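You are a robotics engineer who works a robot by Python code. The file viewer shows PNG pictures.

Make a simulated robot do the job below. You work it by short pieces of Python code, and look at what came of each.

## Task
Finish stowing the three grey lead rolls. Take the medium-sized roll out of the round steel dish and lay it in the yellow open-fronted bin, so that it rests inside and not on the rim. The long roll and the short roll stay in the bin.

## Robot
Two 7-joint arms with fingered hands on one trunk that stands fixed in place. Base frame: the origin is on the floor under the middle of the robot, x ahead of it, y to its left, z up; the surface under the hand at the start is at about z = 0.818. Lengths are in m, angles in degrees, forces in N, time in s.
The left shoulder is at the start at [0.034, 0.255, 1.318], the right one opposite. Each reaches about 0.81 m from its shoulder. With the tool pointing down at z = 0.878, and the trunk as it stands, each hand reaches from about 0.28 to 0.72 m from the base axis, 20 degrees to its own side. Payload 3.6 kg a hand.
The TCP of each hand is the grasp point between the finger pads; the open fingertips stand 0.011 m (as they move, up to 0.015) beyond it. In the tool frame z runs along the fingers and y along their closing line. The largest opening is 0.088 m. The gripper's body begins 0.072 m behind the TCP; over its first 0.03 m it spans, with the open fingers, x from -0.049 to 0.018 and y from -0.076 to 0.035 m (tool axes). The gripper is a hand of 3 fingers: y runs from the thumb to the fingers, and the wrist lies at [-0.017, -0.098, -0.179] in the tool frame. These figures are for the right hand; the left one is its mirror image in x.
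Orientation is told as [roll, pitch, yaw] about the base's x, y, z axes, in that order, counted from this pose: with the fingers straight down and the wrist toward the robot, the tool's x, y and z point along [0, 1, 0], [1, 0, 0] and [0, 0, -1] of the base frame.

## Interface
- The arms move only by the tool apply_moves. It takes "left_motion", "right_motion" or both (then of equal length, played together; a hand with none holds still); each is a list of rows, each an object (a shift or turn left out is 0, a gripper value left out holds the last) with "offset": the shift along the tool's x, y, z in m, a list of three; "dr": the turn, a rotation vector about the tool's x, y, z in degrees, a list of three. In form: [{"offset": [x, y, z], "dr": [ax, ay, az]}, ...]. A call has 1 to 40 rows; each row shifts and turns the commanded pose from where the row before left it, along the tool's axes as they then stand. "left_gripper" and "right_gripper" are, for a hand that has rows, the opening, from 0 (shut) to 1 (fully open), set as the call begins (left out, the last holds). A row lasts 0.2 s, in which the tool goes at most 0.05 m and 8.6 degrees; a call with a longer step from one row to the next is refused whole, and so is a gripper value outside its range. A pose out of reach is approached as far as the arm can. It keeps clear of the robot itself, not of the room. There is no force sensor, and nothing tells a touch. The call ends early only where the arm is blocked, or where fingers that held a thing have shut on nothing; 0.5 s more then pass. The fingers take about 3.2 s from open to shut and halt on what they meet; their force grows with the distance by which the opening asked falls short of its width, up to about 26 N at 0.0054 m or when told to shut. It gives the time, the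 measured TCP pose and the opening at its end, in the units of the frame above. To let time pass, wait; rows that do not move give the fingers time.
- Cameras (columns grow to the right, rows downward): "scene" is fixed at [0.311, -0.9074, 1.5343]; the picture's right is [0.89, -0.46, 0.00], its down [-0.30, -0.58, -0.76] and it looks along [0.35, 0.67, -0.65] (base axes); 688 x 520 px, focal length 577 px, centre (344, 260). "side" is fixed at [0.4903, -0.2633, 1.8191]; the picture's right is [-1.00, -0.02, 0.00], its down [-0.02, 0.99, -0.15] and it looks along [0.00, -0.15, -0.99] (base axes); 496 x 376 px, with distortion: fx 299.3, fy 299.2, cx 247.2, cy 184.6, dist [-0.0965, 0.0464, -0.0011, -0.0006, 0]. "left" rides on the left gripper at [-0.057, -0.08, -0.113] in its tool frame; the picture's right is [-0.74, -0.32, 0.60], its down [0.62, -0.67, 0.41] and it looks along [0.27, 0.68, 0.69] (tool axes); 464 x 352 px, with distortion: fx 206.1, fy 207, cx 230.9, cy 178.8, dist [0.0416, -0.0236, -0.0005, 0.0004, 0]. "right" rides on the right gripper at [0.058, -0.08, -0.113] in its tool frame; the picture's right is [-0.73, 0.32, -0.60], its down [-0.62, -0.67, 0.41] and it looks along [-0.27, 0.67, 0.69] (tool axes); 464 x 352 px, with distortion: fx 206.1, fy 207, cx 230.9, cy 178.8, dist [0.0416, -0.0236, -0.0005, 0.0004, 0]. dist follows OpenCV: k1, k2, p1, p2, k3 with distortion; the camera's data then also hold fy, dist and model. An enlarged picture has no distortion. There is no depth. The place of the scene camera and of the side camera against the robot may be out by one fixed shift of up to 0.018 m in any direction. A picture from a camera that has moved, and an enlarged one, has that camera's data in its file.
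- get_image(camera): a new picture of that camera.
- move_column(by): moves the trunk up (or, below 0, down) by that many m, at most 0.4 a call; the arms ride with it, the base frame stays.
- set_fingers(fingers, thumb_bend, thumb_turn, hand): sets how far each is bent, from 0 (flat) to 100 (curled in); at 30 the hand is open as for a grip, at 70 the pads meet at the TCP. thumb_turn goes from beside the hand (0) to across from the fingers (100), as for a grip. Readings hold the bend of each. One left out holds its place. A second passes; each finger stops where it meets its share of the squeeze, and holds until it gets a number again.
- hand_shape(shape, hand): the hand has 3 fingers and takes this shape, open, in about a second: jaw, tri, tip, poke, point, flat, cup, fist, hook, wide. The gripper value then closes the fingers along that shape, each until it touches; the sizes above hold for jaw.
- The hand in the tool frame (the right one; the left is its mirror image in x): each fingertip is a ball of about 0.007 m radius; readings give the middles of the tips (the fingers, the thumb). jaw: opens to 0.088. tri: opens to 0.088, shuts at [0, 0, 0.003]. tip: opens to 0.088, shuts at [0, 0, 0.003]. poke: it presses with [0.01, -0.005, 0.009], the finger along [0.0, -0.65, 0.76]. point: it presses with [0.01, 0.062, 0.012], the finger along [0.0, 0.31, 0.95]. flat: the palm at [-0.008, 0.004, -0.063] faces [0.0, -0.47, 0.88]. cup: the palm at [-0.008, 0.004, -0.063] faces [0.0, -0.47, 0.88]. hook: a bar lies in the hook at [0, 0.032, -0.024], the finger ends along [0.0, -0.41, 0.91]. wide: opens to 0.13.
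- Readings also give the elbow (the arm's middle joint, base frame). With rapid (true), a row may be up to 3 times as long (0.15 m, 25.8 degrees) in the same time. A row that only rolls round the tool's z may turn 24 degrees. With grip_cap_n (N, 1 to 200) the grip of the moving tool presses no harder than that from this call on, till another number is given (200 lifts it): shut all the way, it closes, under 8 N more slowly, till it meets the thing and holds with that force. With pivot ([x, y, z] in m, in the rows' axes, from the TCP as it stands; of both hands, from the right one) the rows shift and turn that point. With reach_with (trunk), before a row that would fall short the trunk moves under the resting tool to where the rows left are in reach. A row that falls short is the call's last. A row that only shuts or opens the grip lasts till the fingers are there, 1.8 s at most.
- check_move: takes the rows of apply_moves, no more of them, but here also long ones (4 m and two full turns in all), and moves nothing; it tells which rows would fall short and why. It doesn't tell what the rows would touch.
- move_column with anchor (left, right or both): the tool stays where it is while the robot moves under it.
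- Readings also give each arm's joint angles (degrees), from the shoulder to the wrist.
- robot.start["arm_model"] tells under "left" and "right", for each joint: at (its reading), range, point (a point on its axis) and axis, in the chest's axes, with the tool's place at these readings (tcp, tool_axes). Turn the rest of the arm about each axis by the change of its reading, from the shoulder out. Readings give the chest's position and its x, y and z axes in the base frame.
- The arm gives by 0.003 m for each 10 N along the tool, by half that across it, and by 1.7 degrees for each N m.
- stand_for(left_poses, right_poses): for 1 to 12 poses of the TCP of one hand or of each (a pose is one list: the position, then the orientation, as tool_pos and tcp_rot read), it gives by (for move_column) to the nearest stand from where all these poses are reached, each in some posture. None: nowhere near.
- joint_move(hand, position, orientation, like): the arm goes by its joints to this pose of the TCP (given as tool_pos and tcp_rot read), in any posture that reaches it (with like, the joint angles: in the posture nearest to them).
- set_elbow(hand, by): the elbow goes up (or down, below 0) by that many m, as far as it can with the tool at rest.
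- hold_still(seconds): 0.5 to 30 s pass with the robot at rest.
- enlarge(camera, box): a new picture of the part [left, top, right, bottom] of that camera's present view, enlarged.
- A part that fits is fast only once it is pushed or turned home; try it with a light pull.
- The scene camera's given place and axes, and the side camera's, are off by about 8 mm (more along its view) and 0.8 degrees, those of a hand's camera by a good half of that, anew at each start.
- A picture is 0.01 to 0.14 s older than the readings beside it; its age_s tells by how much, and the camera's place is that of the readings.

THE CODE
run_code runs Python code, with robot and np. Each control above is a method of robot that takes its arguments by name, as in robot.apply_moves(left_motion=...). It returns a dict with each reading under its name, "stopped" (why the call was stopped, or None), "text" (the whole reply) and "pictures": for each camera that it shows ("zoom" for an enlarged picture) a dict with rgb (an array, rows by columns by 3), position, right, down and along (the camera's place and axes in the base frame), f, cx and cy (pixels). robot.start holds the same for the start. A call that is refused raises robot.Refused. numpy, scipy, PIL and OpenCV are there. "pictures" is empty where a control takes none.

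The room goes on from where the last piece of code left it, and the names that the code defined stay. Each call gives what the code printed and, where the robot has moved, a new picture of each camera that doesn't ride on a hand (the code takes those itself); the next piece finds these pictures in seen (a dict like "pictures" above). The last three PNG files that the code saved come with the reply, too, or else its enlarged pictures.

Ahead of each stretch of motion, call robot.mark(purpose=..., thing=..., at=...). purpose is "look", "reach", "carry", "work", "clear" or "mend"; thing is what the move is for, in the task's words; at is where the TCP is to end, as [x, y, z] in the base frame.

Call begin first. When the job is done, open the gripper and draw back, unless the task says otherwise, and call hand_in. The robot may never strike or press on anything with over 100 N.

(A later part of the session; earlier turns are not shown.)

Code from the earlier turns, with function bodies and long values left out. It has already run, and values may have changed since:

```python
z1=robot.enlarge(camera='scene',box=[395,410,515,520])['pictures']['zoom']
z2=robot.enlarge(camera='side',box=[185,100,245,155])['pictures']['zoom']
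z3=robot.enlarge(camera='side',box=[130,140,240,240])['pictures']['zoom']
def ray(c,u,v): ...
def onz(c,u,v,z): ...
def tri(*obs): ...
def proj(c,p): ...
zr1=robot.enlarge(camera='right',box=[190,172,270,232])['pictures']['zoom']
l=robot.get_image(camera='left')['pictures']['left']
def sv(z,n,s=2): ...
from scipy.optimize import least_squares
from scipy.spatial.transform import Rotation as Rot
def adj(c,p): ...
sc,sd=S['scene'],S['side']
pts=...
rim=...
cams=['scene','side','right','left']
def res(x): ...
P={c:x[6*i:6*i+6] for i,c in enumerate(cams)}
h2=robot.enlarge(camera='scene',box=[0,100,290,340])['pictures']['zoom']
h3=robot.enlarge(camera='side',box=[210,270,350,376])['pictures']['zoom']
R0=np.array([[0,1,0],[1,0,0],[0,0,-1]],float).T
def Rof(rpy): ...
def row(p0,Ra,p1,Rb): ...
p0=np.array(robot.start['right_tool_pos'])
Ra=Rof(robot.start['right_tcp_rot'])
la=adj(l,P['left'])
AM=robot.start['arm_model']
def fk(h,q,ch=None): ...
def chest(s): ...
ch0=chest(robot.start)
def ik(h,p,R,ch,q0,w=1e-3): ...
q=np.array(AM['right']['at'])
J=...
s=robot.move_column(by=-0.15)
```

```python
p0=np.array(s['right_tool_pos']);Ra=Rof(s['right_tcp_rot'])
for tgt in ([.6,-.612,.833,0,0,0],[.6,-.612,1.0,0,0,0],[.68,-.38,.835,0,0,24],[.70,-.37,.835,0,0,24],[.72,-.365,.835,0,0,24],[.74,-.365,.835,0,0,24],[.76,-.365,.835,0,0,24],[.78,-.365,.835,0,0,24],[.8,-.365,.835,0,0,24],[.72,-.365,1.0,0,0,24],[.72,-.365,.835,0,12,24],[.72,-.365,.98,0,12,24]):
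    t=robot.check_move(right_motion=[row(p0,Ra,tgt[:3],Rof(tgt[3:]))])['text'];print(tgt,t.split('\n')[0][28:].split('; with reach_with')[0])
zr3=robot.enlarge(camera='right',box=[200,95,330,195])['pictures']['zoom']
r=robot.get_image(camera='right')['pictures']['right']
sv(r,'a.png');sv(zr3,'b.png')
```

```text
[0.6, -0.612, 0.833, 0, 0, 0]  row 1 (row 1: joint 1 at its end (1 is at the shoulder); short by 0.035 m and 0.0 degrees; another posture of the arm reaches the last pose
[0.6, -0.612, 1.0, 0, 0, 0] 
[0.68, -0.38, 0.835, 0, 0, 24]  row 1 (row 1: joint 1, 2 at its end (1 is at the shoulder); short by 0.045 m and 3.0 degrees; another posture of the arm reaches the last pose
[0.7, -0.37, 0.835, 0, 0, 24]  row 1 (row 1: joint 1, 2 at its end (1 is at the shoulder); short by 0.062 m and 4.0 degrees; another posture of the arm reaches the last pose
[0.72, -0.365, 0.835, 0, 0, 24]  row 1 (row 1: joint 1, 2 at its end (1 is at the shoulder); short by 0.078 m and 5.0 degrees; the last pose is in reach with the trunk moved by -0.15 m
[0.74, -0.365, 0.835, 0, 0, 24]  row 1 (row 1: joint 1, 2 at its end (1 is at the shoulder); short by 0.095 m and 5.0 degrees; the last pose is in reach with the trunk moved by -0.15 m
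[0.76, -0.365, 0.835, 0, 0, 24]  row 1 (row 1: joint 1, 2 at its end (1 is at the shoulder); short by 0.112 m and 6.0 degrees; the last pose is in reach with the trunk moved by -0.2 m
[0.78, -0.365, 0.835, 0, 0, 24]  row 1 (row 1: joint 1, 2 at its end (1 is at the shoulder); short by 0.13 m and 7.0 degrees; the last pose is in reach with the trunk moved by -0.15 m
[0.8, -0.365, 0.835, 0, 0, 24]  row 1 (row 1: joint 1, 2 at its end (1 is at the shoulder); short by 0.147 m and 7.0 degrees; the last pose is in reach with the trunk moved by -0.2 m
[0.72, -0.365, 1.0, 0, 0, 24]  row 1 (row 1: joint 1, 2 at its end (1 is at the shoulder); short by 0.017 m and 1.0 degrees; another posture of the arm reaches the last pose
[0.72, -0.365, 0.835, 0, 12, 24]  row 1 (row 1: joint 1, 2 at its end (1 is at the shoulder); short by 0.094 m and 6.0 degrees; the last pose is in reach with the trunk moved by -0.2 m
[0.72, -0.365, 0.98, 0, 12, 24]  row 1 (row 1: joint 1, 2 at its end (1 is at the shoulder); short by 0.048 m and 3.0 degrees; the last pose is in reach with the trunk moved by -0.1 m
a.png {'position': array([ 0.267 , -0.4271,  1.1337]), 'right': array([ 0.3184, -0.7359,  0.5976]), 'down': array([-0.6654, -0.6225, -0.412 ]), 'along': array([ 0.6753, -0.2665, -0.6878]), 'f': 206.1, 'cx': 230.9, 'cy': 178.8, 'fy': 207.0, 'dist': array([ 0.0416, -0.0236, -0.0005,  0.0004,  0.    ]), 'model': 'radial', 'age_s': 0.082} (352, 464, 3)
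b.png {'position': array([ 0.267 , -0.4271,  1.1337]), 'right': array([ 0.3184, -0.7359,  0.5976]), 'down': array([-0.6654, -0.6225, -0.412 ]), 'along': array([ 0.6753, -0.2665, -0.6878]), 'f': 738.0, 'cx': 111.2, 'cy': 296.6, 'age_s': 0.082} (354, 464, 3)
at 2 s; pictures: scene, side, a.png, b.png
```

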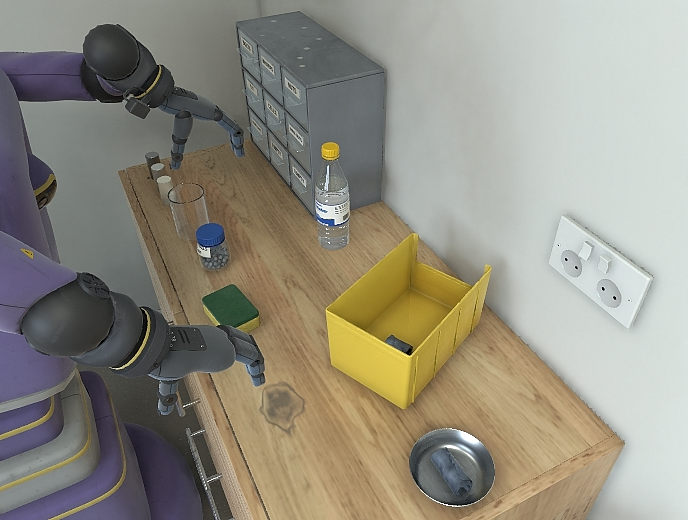

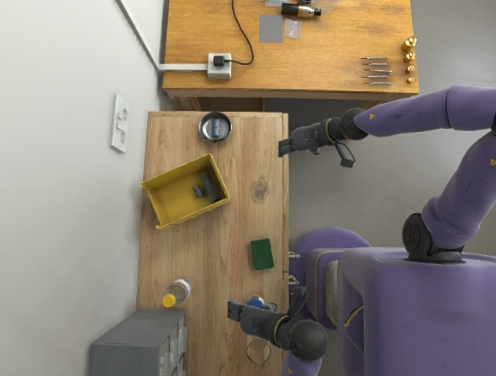

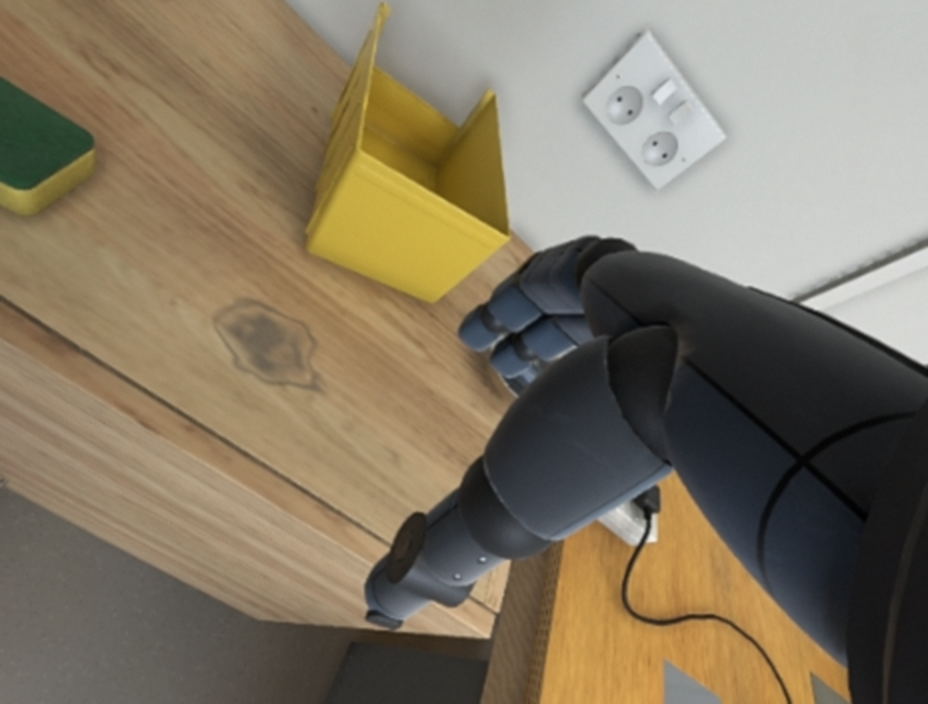

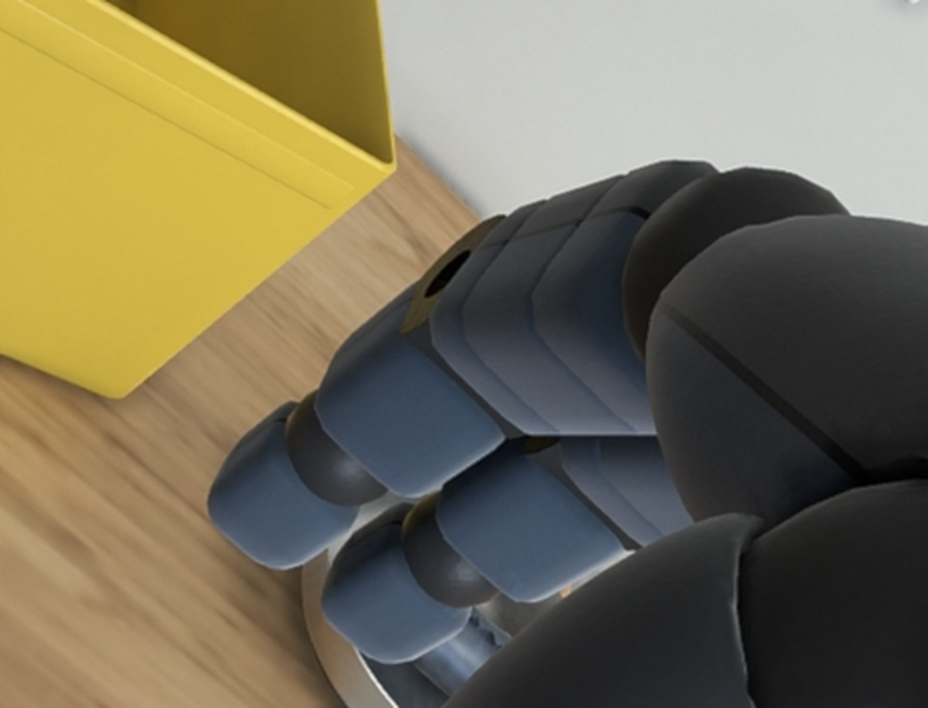

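```python
s=robot.move_column(by=-0.17,anchor='both');print(s['text'])
```

```text
t: 8.1
left_tool_pos: [0.4702, -0.0846, 1.0768]
left_tcp_rot: [0.1, 0.1, 0.1]
left_opening: 0.0878
left_shape: jaw
left_bend: [30.0, 30.0, 97.0]
left_fingertips: [[-0.0105, 0.0505, 0.003], [0.0096, 0.0511, 0.0025], [0.0006, -0.0503, 0.001]]
left_joint angles: [132.8, -6.1, -64.5, 86.2, 75.7, -115.4, 86.5]
left_elbow: [0.402, 0.1955, 1.1395]
right_tool_pos: [0.3457, -0.4842, 1.0191]
right_tcp_rot: [0.2, 0.1, 0.1]
right_opening: 0.0876
right_shape: jaw
right_bend: [30.0, 30.0, 97.0]
right_fingertips: [[0.0096, 0.0509, 0.0028], [-0.0104, 0.0507, 0.0031], [-0.0001, -0.0514, 0.0013]]
right_joint angles: [64.4, 146.9, -37.2, 122.5, -41.9, 53.4, 170.4]
right_elbow: [-0.0375, -0.4403, 1.1809]
trunk travel left (down, up): [-0.14, 0.617]
chest position: [0.1163, -0.0008, 0.9973]
chest axes: [[0.9555, 0.0004, -0.295], [0.0, 1.0, 0.0014], [0.295, -0.0014, 0.9555]]
at 8 s; pictures: scene, side
```

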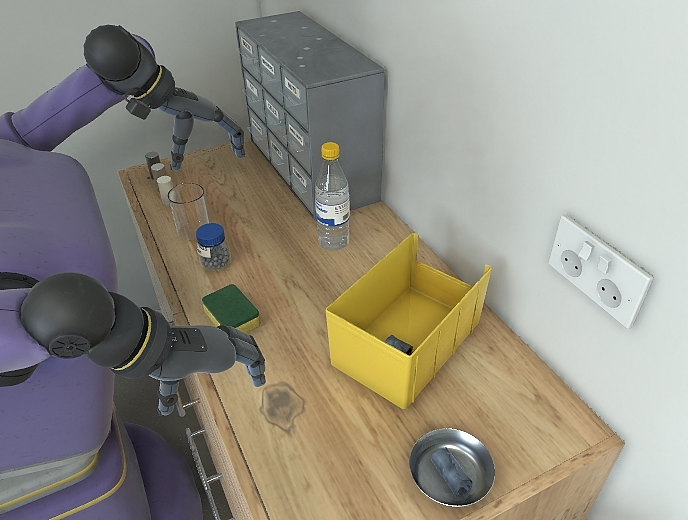

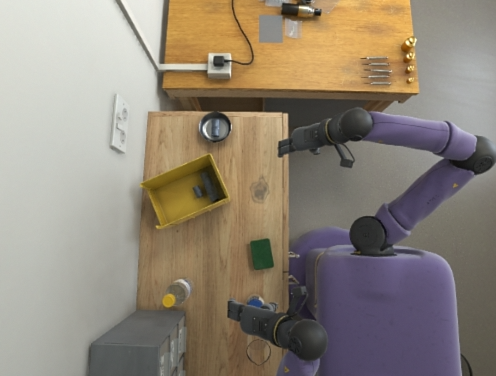

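```python
ch=chest(s);qs=np.array(s['right_joint angles'])
print(fk('right',qs,ch))
p0=np.array(s['right_tool_pos']);Ra=Rof(s['right_tcp_rot'])
W=[[.6,-.612,.92,0,0,0],[.6,-.612,.833,0,0,0],[.6,-.612,.99,0,0,0],[.72,-.37,.99,0,0,24],[.72,-.37,.835,0,0,24]]
def longrows(p,R,W):
    out=[]
    for w in W:
        out.append(row(p,R,w[:3],Rof(w[3:])));p=np.array(w[:3]);R=Rof(w[3:])
    return out
print(robot.check_move(right_motion=longrows(p0,Ra,W))['text'])
rng=np.random.default_rng(0);lo,hi=np.array(AM['right']['range']).T
sols=[]
for i in range(60):
    q,e=ik('right',np.array([.59,-.612,.95]),Rof([0,0,0]),ch,rng.uniform(lo,hi))
    if e<.05:sols.append(q)
sols.sort(key=lambda q:np.abs(q-qs).max())
for q in sols[:25]:
    path=np.array([fk('right',qs+(q-qs)*t,ch)[0] for t in np.linspace(0,1,11)])
    print(q.round(0),fk('right',q,ch)[2][3].round(2),'mid',path[5].round(2),'minz',path[:,2].min().round(3))
```

```text
(array([ 0.3438, -0.4816,  1.0216]), array([[-0.0005,  1.    ,  0.0008],
       [ 1.    ,  0.0005,  0.0004],
       [ 0.0003,  0.0008, -1.    ]]), [array([ 0.1326, -0.1854,  0.993 ]), array([ 0.1327, -0.2535,  0.993 ]), array([ 0.075 , -0.3046,  1.0462]), array([-0.0367, -0.4387,  1.1807]), array([ 0.0517, -0.4724,  1.2003]), array([ 0.2458, -0.4985,  1.2005]), array([ 0.279 , -0.4984,  1.1566])])
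every row is in reach
right fingertips at the last pose, as now bent (base frame): [[0.763, -0.341, 0.834], [0.771, -0.359, 0.834], [0.673, -0.391, 0.836]]
[ -6. 124.   3.  65. -37.  49. 155.] [ 0.23 -0.51  1.14] mid [ 0.49 -0.53  1.03] minz 0.95
[ -6. 123.   3.  65. -38.  50. 155.] [ 0.23 -0.51  1.14] mid [ 0.49 -0.53  1.04] minz 0.95
[114.  75. -70.  65. -93.  78. 169.] [ 0.24 -0.55  1.02] mid [ 0.43 -0.61  0.97] minz 0.942
[-15. 147. -32.  65.  27.  47. 120.] [ 0.29 -0.44  1.2 ] mid [ 0.45 -0.54  1.02] minz 0.95
[-15. 147. -32.  65.  27.  47. 120.] [ 0.29 -0.44  1.2 ] mid [ 0.45 -0.54  1.02] minz 0.95
[-15. 147. -32.  65.  27.  47. 120.] [ 0.29 -0.44  1.2 ] mid [ 0.45 -0.54  1.02] minz 0.95
[-20. 108.  43.  65. -71.  64. 167.] [ 0.22 -0.54  1.07] mid [ 0.53 -0.49  1.05] minz 0.95
[-24. 107.  50.  65. -73.  65. 168.] [ 0.22 -0.54  1.07] mid [ 0.53 -0.49  1.05] minz 0.95
[-25. 107.  50.  65. -74.  66. 168.] [ 0.22 -0.54  1.07] mid [ 0.53 -0.48  1.05] minz 0.95
[  81.   56.   -1.   65. -131.  101.  160.] [ 0.3  -0.51  0.94] mid [ 0.47 -0.61  1.06] minz 0.95
[  81.   53.    2.   65. -135.  103.  158.] [ 0.31 -0.5   0.94] mid [ 0.47 -0.61  1.07] minz 0.95
[ 165.   69. -147.   65.  -65.   61.  166.] [ 0.22 -0.54  1.09] mid [ 0.46 -0.56  0.88] minz 0.859
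[ 165.   69. -147.   65.  -65.   61.  166.] [ 0.22 -0.54  1.09] mid [ 0.46 -0.56  0.88] minz 0.859
[ 165.   69. -147.   65.  -65.   61.  166.] [ 0.22 -0.54  1.09] mid [ 0.46 -0.56  0.88] minz 0.859
[  86.   38.   24.   65. -164.  111.  144.] [ 0.36 -0.46  0.93] mid [ 0.47 -0.63  1.13] minz 0.95
[  86.   38.   24.   65. -164.  111.  144.] [ 0.36 -0.46  0.93] mid [ 0.47 -0.63  1.13] minz 0.95
[  86.   38.   24.   65. -164.  111.  144.] [ 0.36 -0.46  0.93] mid [ 0.47 -0.63  1.13] minz 0.95
[132.  13.  96.  65.  99.  82. 100.] [ 0.4  -0.35  1.12] mid [-0.05 -0.43  1.29] minz 0.907
[141.  15. 109.  65.  84.  72. 100.] [ 0.38 -0.36  1.15] mid [-0.09 -0.43  1.27] minz 0.878
[143.  16. 111.  65.  82.  71. 100.] [ 0.38 -0.37  1.16] mid [-0.1  -0.43  1.27] minz 0.873
[125.  13.  86.  65. 110.  90. 102.] [ 0.41 -0.35  1.09] mid [-0.01 -0.44  1.3 ] minz 0.926
[121.  14.  80.  65. 117.  94. 104.] [ 0.42 -0.36  1.07] mid [ 0.   -0.45  1.3 ] minz 0.937
[120.  14.  79.  65. 119.  95. 104.] [ 0.42 -0.36  1.06] mid [ 0.01 -0.45  1.3 ] minz 0.939
[119.  14.  78.  65. 120.  95. 105.] [ 0.42 -0.36  1.06] mid [ 0.01 -0.45  1.3 ] minz 0.941
[-66. 105. 109.  65.  87. -78. -11.] [ 0.24 -0.55  1.02] mid [ 0.68 -0.36  1.25] minz 0.95
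at 8 s; pictures: scene, side
```

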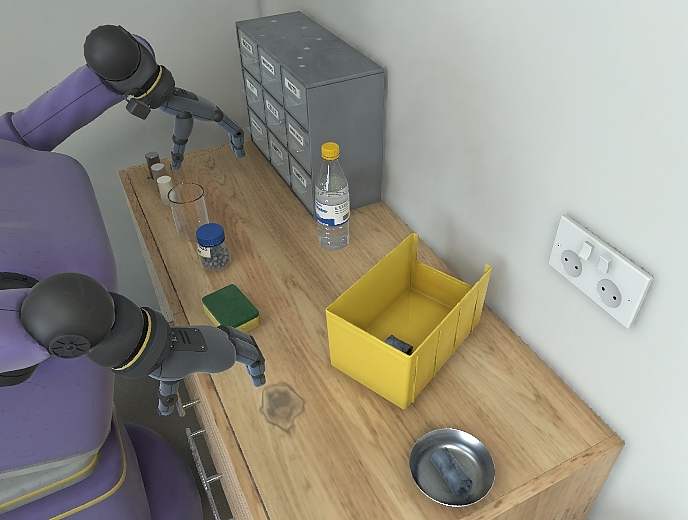

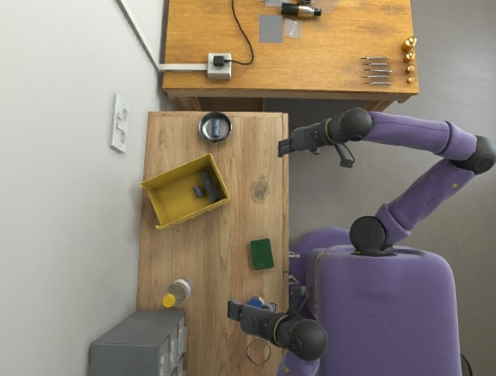

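```python
for xx,pit,yaw in[(.715,5,28),(.73,5,28),(.745,5,28),(.73,10,28),(.73,5,34)]:
    W=[[.6,-.612,.9,0,0,0],[.6,-.612,.836,0,0,0],[.6,-.612,.98,0,0,0],[xx,-.37,.99,0,pit,yaw],[xx,-.37,.835,0,pit,yaw],[xx,-.37,.99,0,pit,yaw],[.5,-.42,1.04,0,0,10]]
    print(xx,pit,yaw,robot.check_move(right_motion=longrows(p0,Ra,W))['text'].split('\n')[0])
from scipy.special import comb
def bez(C,n,ease=True):
    C=np.array(C,float);k=len(C)-1
    t=np.linspace(0,1,400)
    B=sum(comb(k,i)*(t**i*(1-t)**(k-i))[:,None]*C[i] for i in range(k+1))
    L=np.r_[0,np.cumsum(np.linalg.norm(np.diff(B[:,:3],axis=0),axis=1))];L/=L[-1]
    u=np.arange(1,n+1)/n
    if ease:u=.25*u+.75*(.5-.5*np.cos(np.pi*u))
    return [[float(np.interp(a,L,B[:,j])) for j in range(6)] for a in u]
def cur(s):return list(s['right_tool_pos'])+list(s['right_tcp_rot'])
W=bez([cur(s),[.47,-.58,1.0,0,0,0],[.598,-.612,.97,0,0,0],[.6,-.612,.89,0,0,0]],13)
rows=longrows(p0,Ra,W)
print(max(np.linalg.norm(r_['offset']) for r_ in rows))
W2=W+[[.6,-.612,.836,0,0,0],[.6,-.612,.98,0,0,0],[.72,-.37,.99,0,5,28],[.72,-.37,.835,0,5,28]]
print(robot.check_move(right_motion=longrows(p0,Ra,W2))['text'])
```

```text
0.715 5 28 every row is in reach
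0.73 5 28 every row is in reach
0.745 5 28 right hand would fall short: row 4, 5, 6 (row 4: joint 2 at its end (1 is at the shoulder); short by 0.025 m and 2.0 degrees; another posture of the arm reaches the last pose; with reach_with the robot looks for a place from which the rows are in reach)
0.73 10 28 right hand would fall short: row 4, 5, 6 (row 4: joint 2 at its end (1 is at the shoulder); short by 0.031 m and 3.0 degrees; another posture of the arm reaches the last pose; with reach_with the robot looks for a place from which the rows are in reach)
0.73 5 34 right hand would fall short: row 4, 6 (row 4: joint 2 at its end (1 is at the shoulder); short by 0.017 m and 2.0 degrees; another posture of the arm reaches the last pose; with reach_with the robot looks for a place from which the rows are in reach)
0.03676866494161118
every row is in reach
right fingertips at the last pose, as now bent (base frame): [[0.76, -0.338, 0.829], [0.769, -0.356, 0.829], [0.675, -0.394, 0.84]]
at 8 s; pictures: scene, side
```

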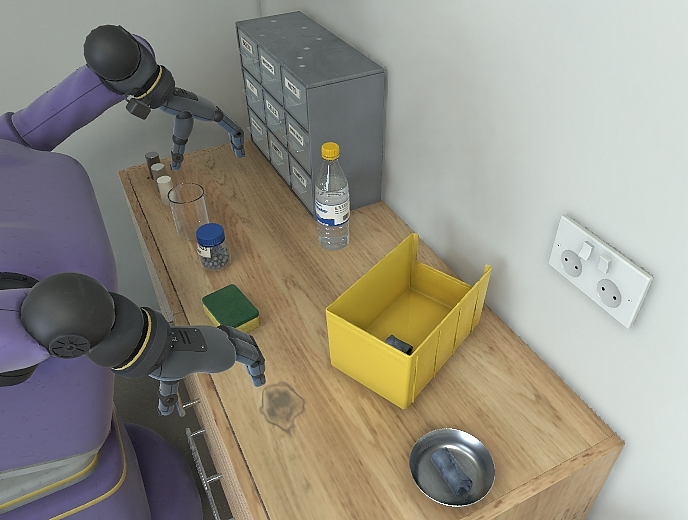

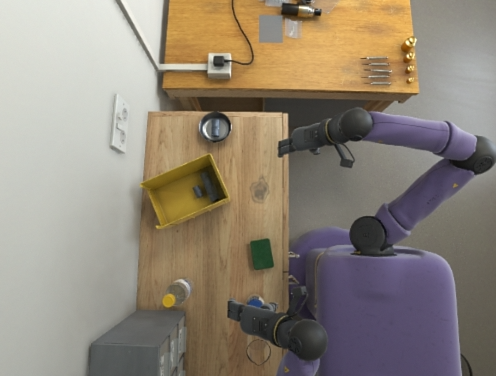

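```python
robot.mark(purpose='reach',thing='medium-sized lead roll',at=[0.600,-0.612,0.837])
s=robot.apply_moves(right_motion=rows,right_gripper=0.53);print(s['text'])
r=robot.get_image(camera='right')['pictures']['right']
zr4=robot.enlarge(camera='right',box=[105,160,295,305])['pictures']['zoom']
zs4=robot.enlarge(camera='scene',box=[380,370,560,520])['pictures']['zoom']
sv(r,'a.png');sv(zr4,'b.png');sv(zs4,'c.png')
```

```text
t: 11.8
left_tool_pos: [0.4703, -0.0845, 1.0768]
left_tcp_rot: [0.1, 0.1, 0.1]
left_opening: 0.0878
left_shape: jaw
left_bend: [30.0, 30.0, 97.0]
left_fingertips: [[-0.0105, 0.0505, 0.003], [0.0096, 0.0511, 0.0025], [0.0006, -0.0503, 0.001]]
left_joint angles: [132.8, -6.1, -64.4, 86.4, 75.8, -115.5, 86.7]
left_elbow: [0.402, 0.1955, 1.1395]
right_tool_pos: [0.5984, -0.6117, 0.8917]
right_tcp_rot: [0.2, 0.1, 0.0]
right_opening: 0.0463
right_shape: jaw
right_bend: [49.0, 49.0, 100.0]
right_fingertips: [[0.0099, 0.0314, 0.0027], [-0.0104, 0.0301, 0.0025], [0.0, -0.0306, 0.0027]]
right_joint angles: [-10.2, 122.3, 0.6, 68.9, -34.9, 41.0, 153.1]
right_elbow: [0.232, -0.5164, 1.1282]
right joints allow a turn about the tool's z of: [20.0, -40.0]
trunk travel left (down, up): [-0.14, 0.617]
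chest position: [0.1169, -0.002, 0.9985]
chest axes: [[0.9553, 0.0005, -0.2957], [0.0, 1.0, 0.0017], [0.2957, -0.0016, 0.9553]]
a.png {'position': array([ 0.5198, -0.5537,  1.0053]), 'right': array([ 0.3186, -0.7371,  0.5961]), 'down': array([-0.6664, -0.6214, -0.4121]), 'along': array([ 0.6741, -0.2658, -0.6892]), 'f': 206.1, 'cx': 230.9, 'cy': 178.8, 'fy': 207.0, 'dist': array([ 0.0416, -0.0236, -0.0005,  0.0004,  0.    ]), 'model': 'radial', 'age_s': 0.092} (352, 464, 3)
b.png {'position': array([ 0.5198, -0.5537,  1.0053]), 'right': array([ 0.3186, -0.7371,  0.5961]), 'down': array([-0.6664, -0.6214, -0.4121]), 'along': array([ 0.6741, -0.2658, -0.6892]), 'f': 507.7, 'cx': 306.7, 'cy': 47.1, 'age_s': 0.092} (354, 464, 3)
c.png {'position': array([ 0.311 , -0.9074,  1.5343]), 'right': array([ 0.8864, -0.4629,  0.    ]), 'down': array([-0.3006, -0.5756, -0.7605]), 'along': array([ 0.352 ,  0.6741, -0.6494]), 'f': 1999.0, 'cx': -92.8, 'cy': -381.3, 'age_s': 0.102} (520, 688, 3)
at 12 s; pictures: scene, side, a.png, b.png, c.png
```

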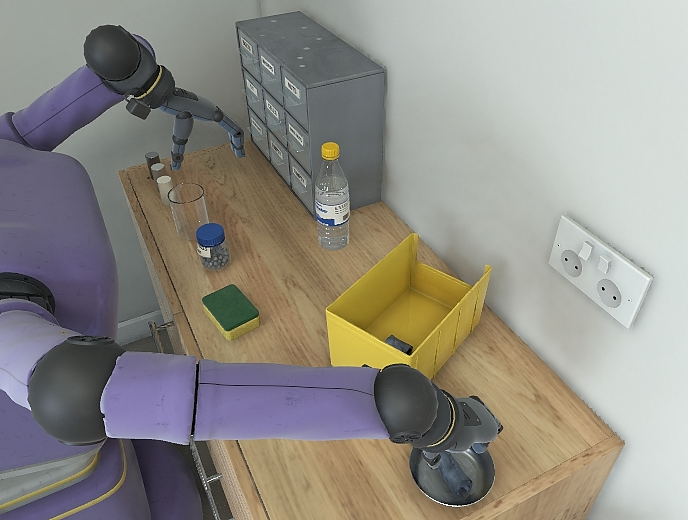

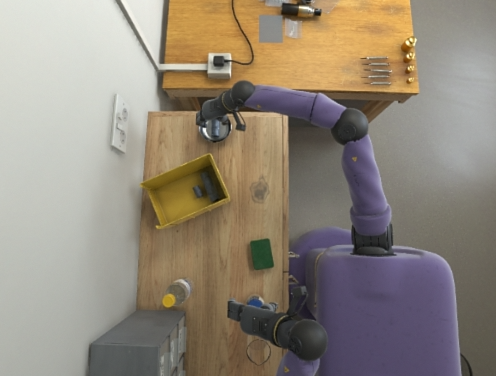

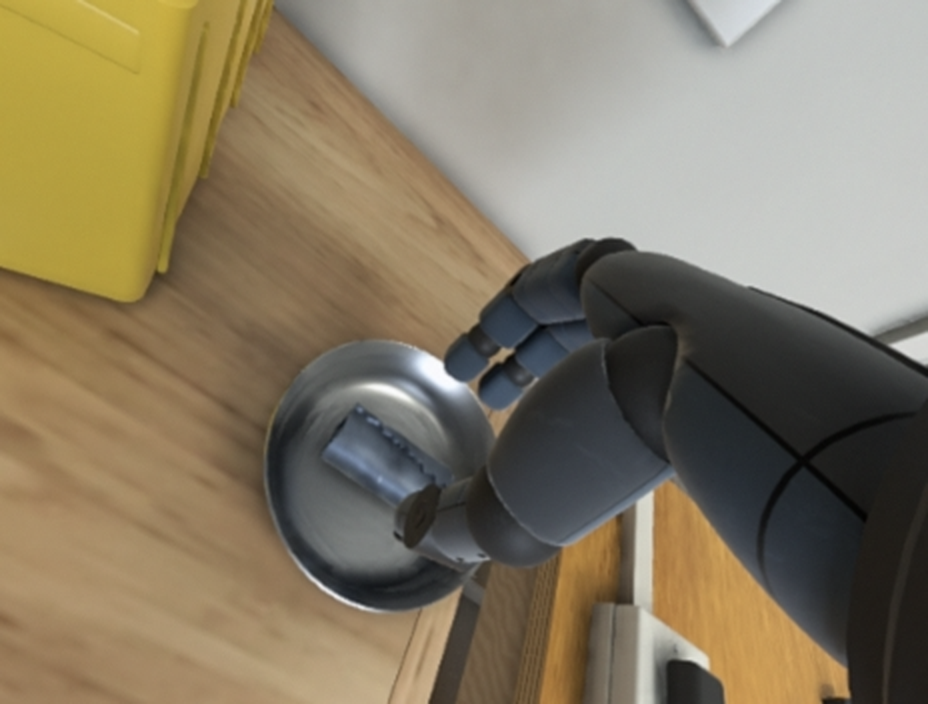

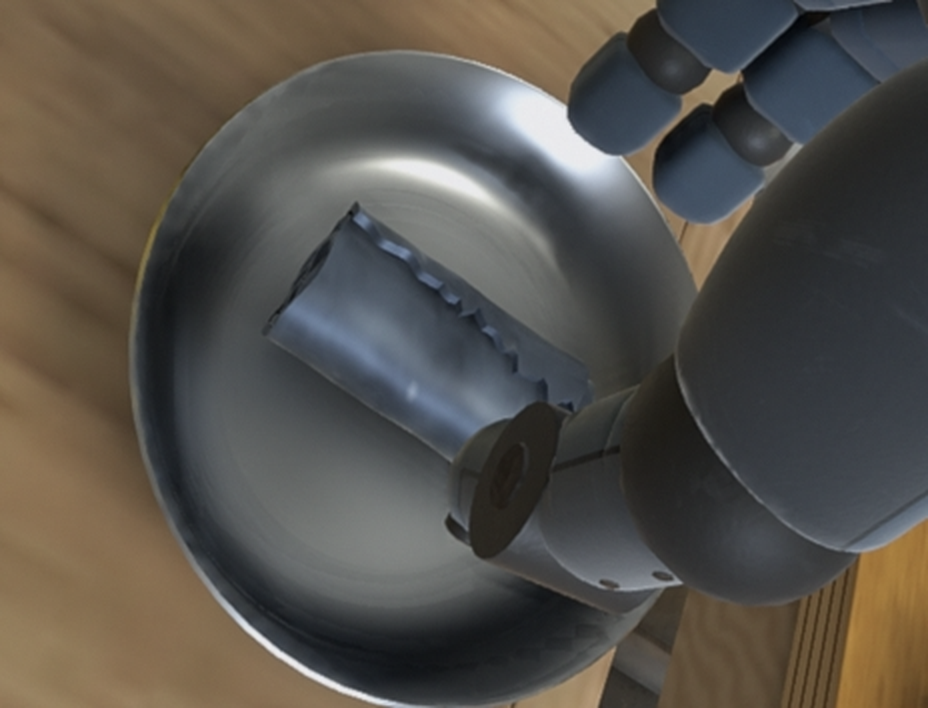

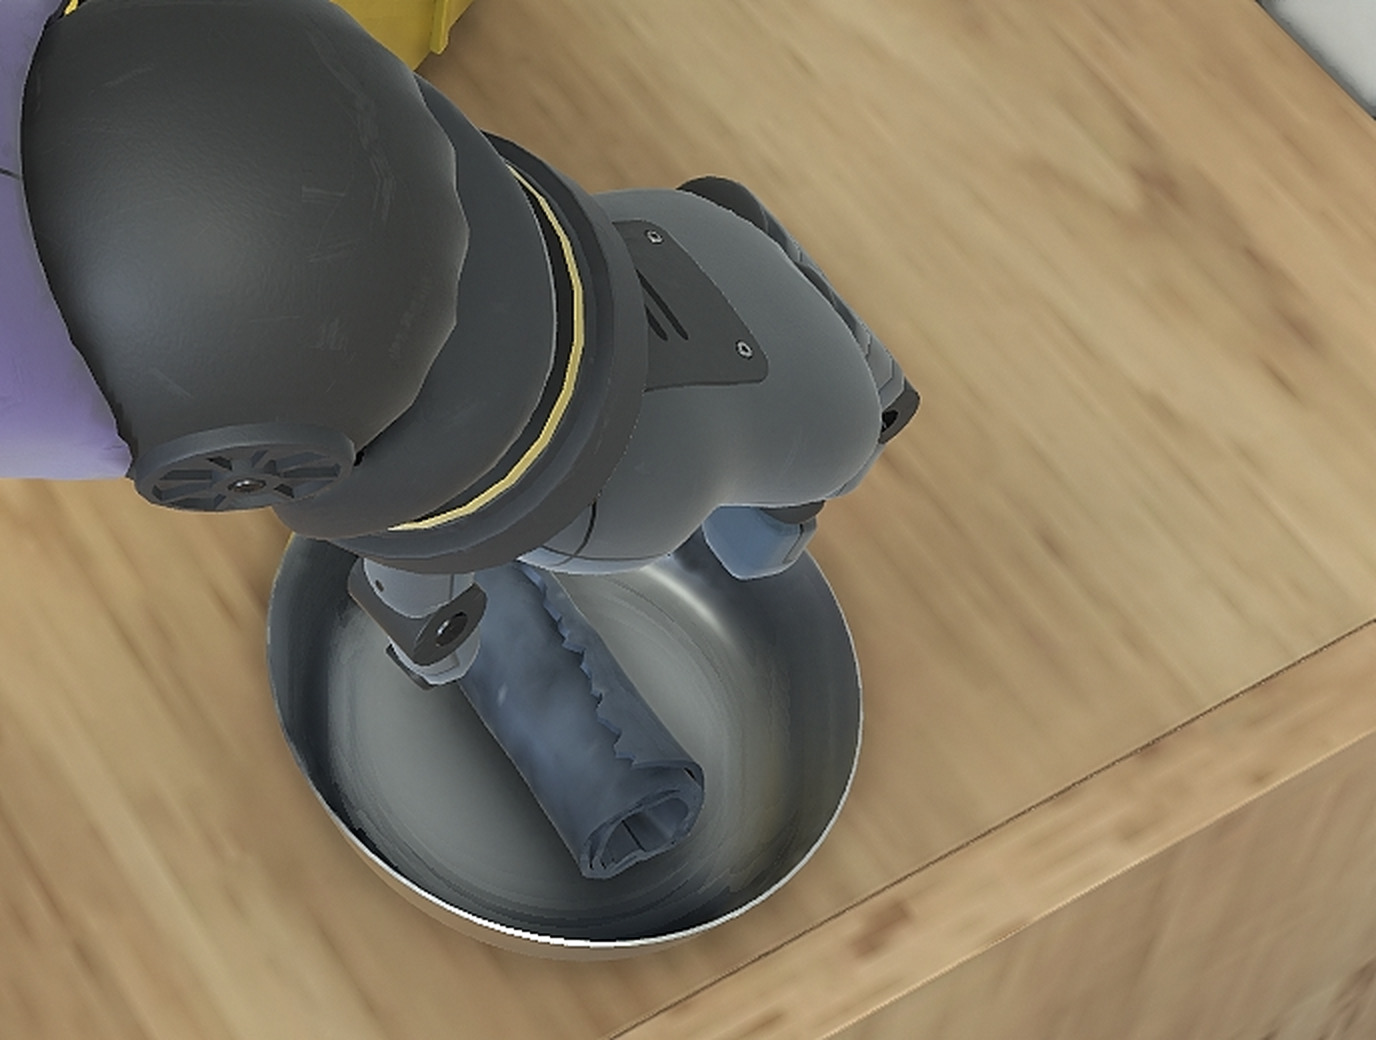

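```python
pts['peak'].append(('right',zr4,178,102))
pts['spot']=[('right',zr4,206.5,195),('right',zr1,186.5,198),('scene',z1,289,285),('scene',zs4,251,346.5)]
pts['B'].append(('right',zr3,196,84))
pts['B0'].append(('right',zr3,60,199))
pts['B0'].append(('right',r,66,151))
names=list(pts)
rimL=[(c,)+v for c,v in rim.items()]+[('right',zr4,[(200,25),(65,175),(100,287),(175,346.5),(343,130),(93,86),(280,50.5)])]
pt=np.array(s['right_tool_pos']);Rt=Rof(s['right_tcp_rot']);tips=[pt+Rt@np.array(t) for t in s['right_fingertips']]
known=[('right',zr4,tips[0],305.5,56,4),('right',zr4,tips[1],348,90.5,4),('scene',zs4,tips[1],377.5,271.5,4),('scene',zs4,tips[2],218,325,4)]
def res(x):
    P={c:x[6*i:6*i+6] for i,c in enumerate(cams)}
    out=[]
    for c in cams:
        k=1 if c in('scene','side') else .55
        out+=list(P[c][:3]/(.008*k))+list(P[c][3:]/np.radians(.6*k))
    X=x[24:24+3*len(names)].reshape(-1,3)
    for n,p in zip(names,X):
        for c,cam,u,v in pts[n]:
            d=np.linalg.norm(p-cam['position'])
            sig=max(.7,cam['f']*(.001 if n in('peak','spot') else .002)/d)
            out+=list((proj(adj(cam,P[c]),p)-[u,v])/sig)
        if n in('A0','B0','tc'): out.append((p[2]-.818)/.003)
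    for c,cam,p,u,v,sg in known: out+=list((proj(adj(cam,P[c]),p)-[u,v])/sg)
    cx,cy,cz,rr=x[-4:]
    for c,cam,L in rimL:
        for u,v in L:
            q=onz(adj(cam,P[c]),u,v,cz);out.append((np.hypot(q[0]-cx,q[1]-cy)-rr)/.001)
    return np.array(out)
x0=np.r_[np.zeros(24),np.concatenate([tri(*[o[1:] for o in pts[n]])[0] for n in names]),.6,-.61,.85,.055]
sol=least_squares(res,x0);x=sol.x
print(sol.cost)
P={c:x[6*i:6*i+6] for i,c in enumerate(cams)}
for c in cams:print(c,P[c][:3],np.degrees(P[c][3:]))
X=dict(zip(names,x[24:-4].reshape(-1,3)))
for n in names:print(n,X[n])
print('rim',x[-4:], np.sqrt(np.diag(np.linalg.inv(sol.jac.T@sol.jac)))[-4:])
z2a=adj(z2,P['side']);z3a=adj(z3,P['side']);z1a=adj(z1,P['scene']);zr1a=adj(zr1,P['right']);zs4a=adj(zs4,P['scene']);zr4a=adj(zr4,P['right'])
for uv in[(226,136),(281,136),(226,190),(279,190),(224,247),(277,248)]:print(onz(z2a,*uv,.833))
def ony(c,u,v,y):
    o,d=ray(c,u,v);return o+d*(y-o[1])/d[1]
print('end outline')
for uv in[(583,850),(598,817),(640,792),(690,765),(703,790),(692,830),(650,860),(600,879),(584,870)]:print(ony(zs4a,uv[0]/2,uv[1]/2,-.640))
print('other end')
for uv in[(266,352),(280,345),(305,315),(326,263),(295,290),(272,325)]:print(ony(zr1a,uv[0]/2,uv[1]/2,-.582))
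```

```text
15.949075127503756
scene [-0.0051  0.0028  0.0049] [0.5548 0.6582 0.6768]
side [ 0.0012 -0.0042  0.0044] [-0.1794  0.2324 -0.1147]
right [-0.0002 -0.0027  0.0006] [ 0.2388  0.4413 -0.0569]
left [ 0.0059  0.0004 -0.0019] [ 0.115  -0.2784  0.2942]
A [ 0.5434 -0.3589  0.9407]
B [ 0.6036 -0.4941  0.9438]
C [ 0.753  -0.2649  0.9409]
D [ 0.8121 -0.3973  0.9445]
A0 [ 0.5465 -0.3638  0.8189]
B0 [ 0.6048 -0.4895  0.8204]
cap [ 0.6873 -0.0805  1.0323]
tc [ 0.8479 -0.6764  0.8201]
peak [ 0.611  -0.5817  0.8475]
spot [ 0.5894 -0.6073  0.8468]
rim [ 0.5999 -0.6101  0.8545  0.0545] [0.0012 0.0008 0.0015 0.0003]
[ 0.6164 -0.6437  0.833 ]
[ 0.5881 -0.6442  0.833 ]
[ 0.6155 -0.6148  0.833 ]
[ 0.5883 -0.6152  0.833 ]
[ 0.6156 -0.5845  0.833 ]
[ 0.5885 -0.5843  0.833 ]
end outline
[ 0.5843 -0.64    0.8488]
[ 0.5862 -0.64    0.8589]
[ 0.5952 -0.64    0.86  ]
[ 0.6061 -0.64    0.8603]
[ 0.611  -0.64    0.8473]
[ 0.6108 -0.64    0.833 ]
[ 0.6018 -0.64    0.8298]
[ 0.5901 -0.64    0.833 ]
[ 0.5856 -0.64    0.8404]
other end
[ 0.587 -0.582  0.837]
[ 0.5862 -0.582   0.8437]
[ 0.5929 -0.582   0.8499]
[ 0.6115 -0.582   0.8465]
[ 0.608  -0.582   0.8351]
[ 0.5981 -0.582   0.8318]
at 12 s; pictures: none, as the robot has not moved
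```

```python
cmd=[.6,-.612,.89,0,0,0]
def go(W,**kw):
    global cmd,s
    rows=longrows(np.array(cmd[:3]),Rof(cmd[3:]),W)
    s=robot.apply_moves(right_motion=rows,**kw);cmd=list(W[-1])
    print({k:s[k] for k in s if k.startswith('right') or k in('t','stopped')})
    return s
G=[.6018,-.611,.8360,0,0,0]
go(bez([cmd,G],5))
if s['stopped'] is None:
    go([G],right_gripper=0.0)
r=robot.get_image(camera='right')['pictures']['right']
zr5=robot.enlarge(camera='right',box=[130,130,320,275])['pictures']['zoom']
zs5=robot.enlarge(camera='side',box=[180,90,260,155])['pictures']['zoom']
sv(zr5,'b.png');sv(zs5,'c.png')
```

```text
{'stopped': None, 't': 13.2, 'right_tool_pos': [0.6003, -0.6118, 0.8399], 'right_tcp_rot': [0.2, 0.1, 0.1], 'right_opening': 0.0462, 'right_shape': 'jaw', 'right_bend': [49.0, 49.0, 100.0], 'right_fingertips': [[0.0099, 0.0314, 0.0027], [-0.0104, 0.0301, 0.0025], [0.0, -0.0306, 0.0027]], 'right_joint angles': [-16.2, 120.0, 1.7, 70.8, -34.4, 34.4, 151.3], 'right_elbow': [0.2418, -0.5251, 1.1091], "right joints allow a turn about the tool's z of": [30.0, -40.0]}
{'stopped': None, 't': 15.0, 'right_tool_pos': [0.5998, -0.6106, 0.8383], 'right_tcp_rot': [0.2, 0.1, 0.1], 'right_opening': 0.0188, 'right_shape': 'jaw', 'right_bend': [62.0, 60.0, 100.0], 'right_fingertips': [[0.0103, 0.0164, 0.003], [-0.0102, 0.016, 0.0026], [0.0001, -0.0197, 0.0024]], 'right_joint angles': [-16.2, 119.9, 1.7, 70.8, -34.4, 34.4, 151.3], 'right_elbow': [0.2418, -0.5251, 1.1091], "right joints allow a turn about the tool's z of": [30.0, -40.0]}
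b.png {'position': array([ 0.5218, -0.5541,  0.9519]), 'right': array([ 0.3187, -0.7362,  0.597 ]), 'down': array([-0.6645, -0.6226, -0.4132]), 'along': array([ 0.6759, -0.265 , -0.6877]), 'f': 507.3, 'cx': 246.2, 'cy': 119.8, 'age_s': 0.093} (354, 464, 3)
c.png {'position': array([ 0.4903, -0.2633,  1.8191]), 'right': array([-0.9999, -0.0157,  0.    ]), 'down': array([-0.0155,  0.9891, -0.1464]), 'along': array([ 0.0023, -0.1464, -0.9892]), 'f': 1698.5, 'cx': 404.2, 'cy': 543.4, 'age_s': 0.081} (375, 496, 3)
at 15 s; pictures: scene, side, b.png, c.png
```

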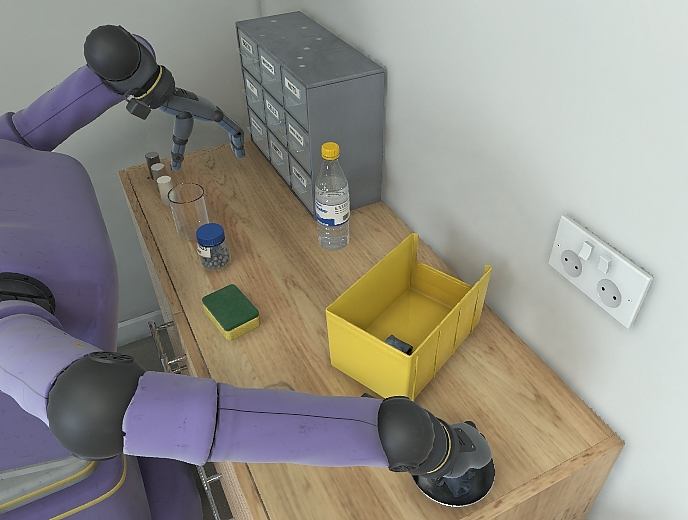

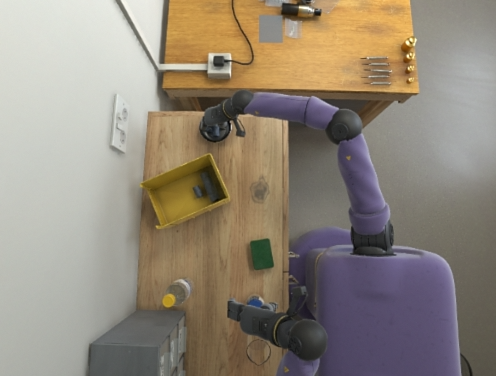

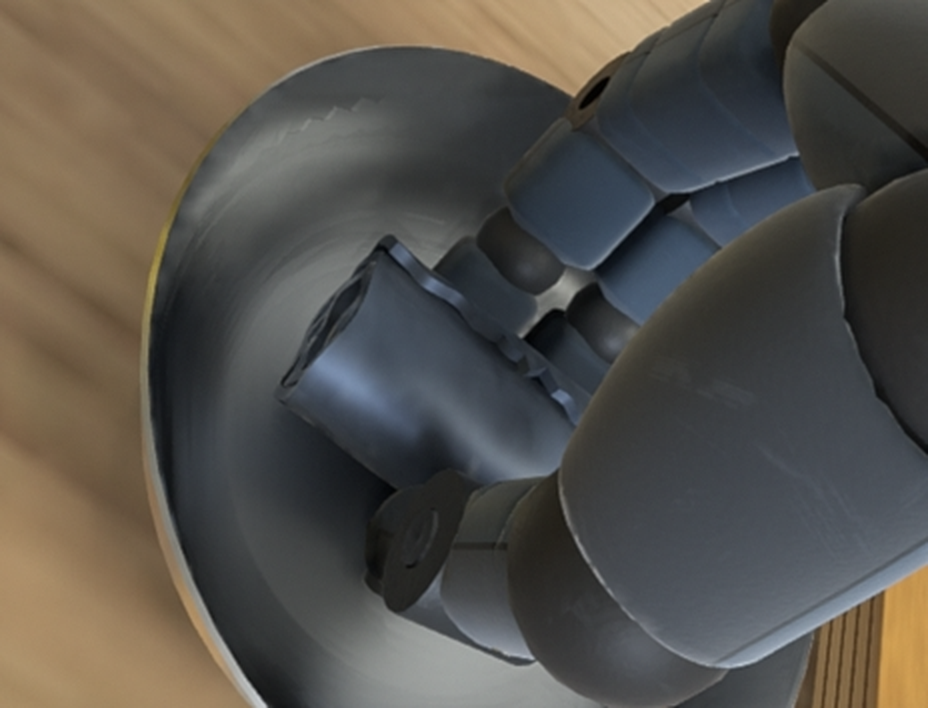

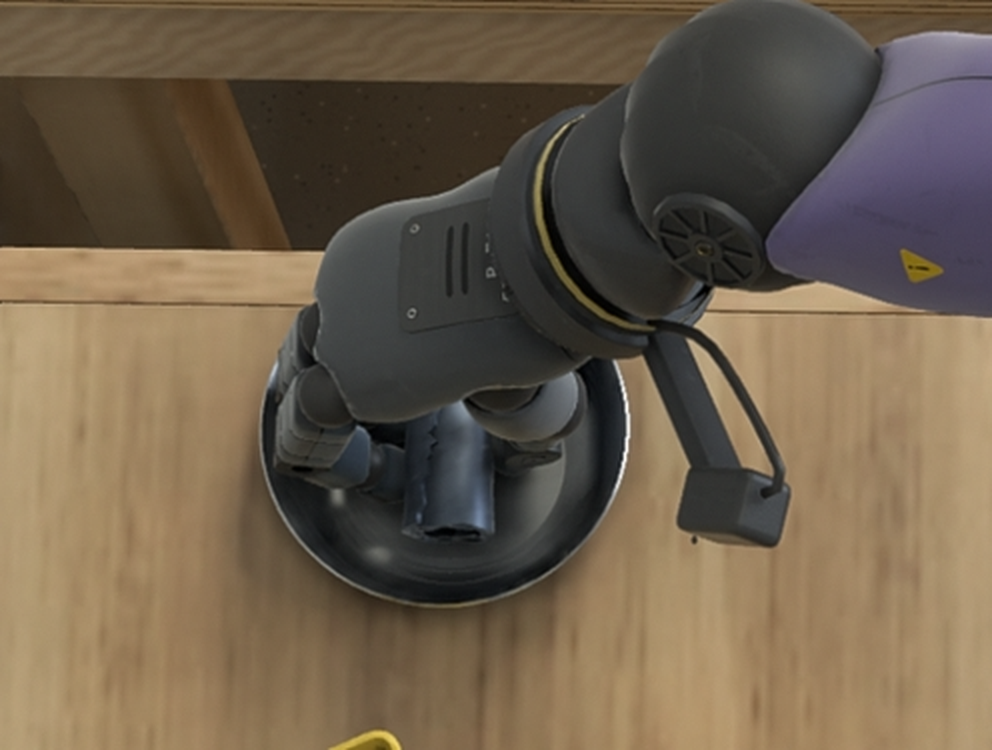

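```python
mAB=(X['A']+X['B'])[:2]/2;mCD=(X['C']+X['D'])[:2]/2
u=(mCD-mAB)/np.linalg.norm(mCD-mAB);n=np.array([-u[1],u[0]])
T=mAB+.155*u-.005*n;print(T,np.degrees(np.arctan2(u[1],u[0])))
tx,ty=map(float,T)
W=bez([cmd,[.6018,-.611,.98,0,0,0],[.60,-.62,1.04,0,0,0],[.67,-.46,1.01,0,2,20],[tx,ty,1.02,0,4,28],[tx,ty,.965,0,4,28]],17)
print(np.array(W))
c=robot.check_move(right_motion=longrows(np.array(cmd[:3]),Rof(cmd[3:]),W+bez([W[-1],[tx,ty,.835,0,4,28]],7)));print(c['text'])
if c['text'].startswith('every row'):
    robot.mark(purpose='carry',thing='medium-sized lead roll',at=[tx,ty,0.839])
    go(W)
    r=robot.get_image(camera='right')['pictures']['right']
    zr6=robot.enlarge(camera='right',box=[130,130,320,275])['pictures']['zoom']
    zs6=robot.enlarge(camera='side',box=[125,135,265,240])['pictures']['zoom']
    sv(r,'a.png');sv(zr6,'b.png');sv(zs6,'c.png')
```

```text
[ 0.7166 -0.3667] 24.5399212457473
[[ 0.6018 -0.611   0.8448  0.      0.      0.0004]
 [ 0.6018 -0.611   0.8589  0.      0.0007  0.007 ]
 [ 0.6019 -0.6109  0.878   0.      0.0047  0.046 ]
 [ 0.6023 -0.6102  0.9016  0.      0.0201  0.1942]
 [ 0.6038 -0.6074  0.929   0.      0.0671  0.6381]
 [ 0.6077 -0.5993  0.9584  0.      0.1921  1.782 ]
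 [ 0.6162 -0.5812  0.9846  0.      0.4634  4.1597]
 [ 0.6289 -0.5538  1.0011  0.      0.8736  7.5698]
 [ 0.6432 -0.5227  1.0091  0.      1.3457 11.277 ]
 [ 0.6577 -0.4914  1.0118  0.      1.835  14.8996]
 [ 0.6717 -0.4613  1.0112  0.      2.3191 18.2717]
 [ 0.6847 -0.4335  1.0083  0.      2.7816 21.2884]
 [ 0.6962 -0.409   1.0032  0.      3.2059 23.8636]
 [ 0.7059 -0.3887  0.9959  0.      3.5719 25.9097]
 [ 0.7128 -0.3743  0.9856  0.      3.8453 27.2992]
 [ 0.716  -0.3677  0.9737  0.      3.9772 27.9041]
 [ 0.7166 -0.3667  0.965   0.      4.     28.    ]]
every row is in reach
right fingertips at the last pose, as now bent (base frame): [[0.726, -0.351, 0.833], [0.735, -0.368, 0.833], [0.7, -0.376, 0.836]]
{'stopped': None, 't': 18.7, 'right_tool_pos': [0.7171, -0.3689, 0.9667], 'right_tcp_rot': [0.0, 3.9, 27.9], 'right_opening': 0.0179, 'right_shape': 'jaw', 'right_bend': [62.0, 60.0, 100.0], 'right_fingertips': [[0.0103, 0.0164, 0.003], [-0.0102, 0.016, 0.0026], [0.0001, -0.0197, 0.0024]], 'right_joint angles': [-34.3, 145.3, 38.0, 53.4, -34.6, 59.1, 151.6], 'right_elbow': [0.3546, -0.4176, 1.1404], "right joints allow a turn about the tool's z of": [10.0, -10.0]}
a.png {'position': array([ 0.628 , -0.3493,  1.085 ]), 'right': array([ 0.6605, -0.4812,  0.5764]), 'down': array([-0.3193, -0.8747, -0.3645]), 'along': array([ 0.6796,  0.0568, -0.7314]), 'f': 206.1, 'cx': 230.9, 'cy': 178.8, 'fy': 207.0, 'dist': array([ 0.0416, -0.0236, -0.0005,  0.0004,  0.    ]), 'model': 'radial', 'age_s': 0.099} (352, 464, 3)
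b.png {'position': array([ 0.628 , -0.3493,  1.085 ]), 'right': array([ 0.6605, -0.4812,  0.5764]), 'down': array([-0.3193, -0.8747, -0.3645]), 'along': array([ 0.6796,  0.0568, -0.7314]), 'f': 507.3, 'cx': 246.2, 'cy': 119.8, 'age_s': 0.099} (354, 464, 3)
c.png {'position': array([ 0.4903, -0.2633,  1.8191]), 'right': array([-0.9999, -0.0157,  0.    ]), 'down': array([-0.0155,  0.9891, -0.1464]), 'along': array([ 0.0023, -0.1464, -0.9892]), 'f': 1043.7, 'cx': 433.7, 'cy': 177.0, 'age_s': 0.087} (375, 496, 3)
at 19 s; pictures: scene, side, a.png, b.png, c.png
```

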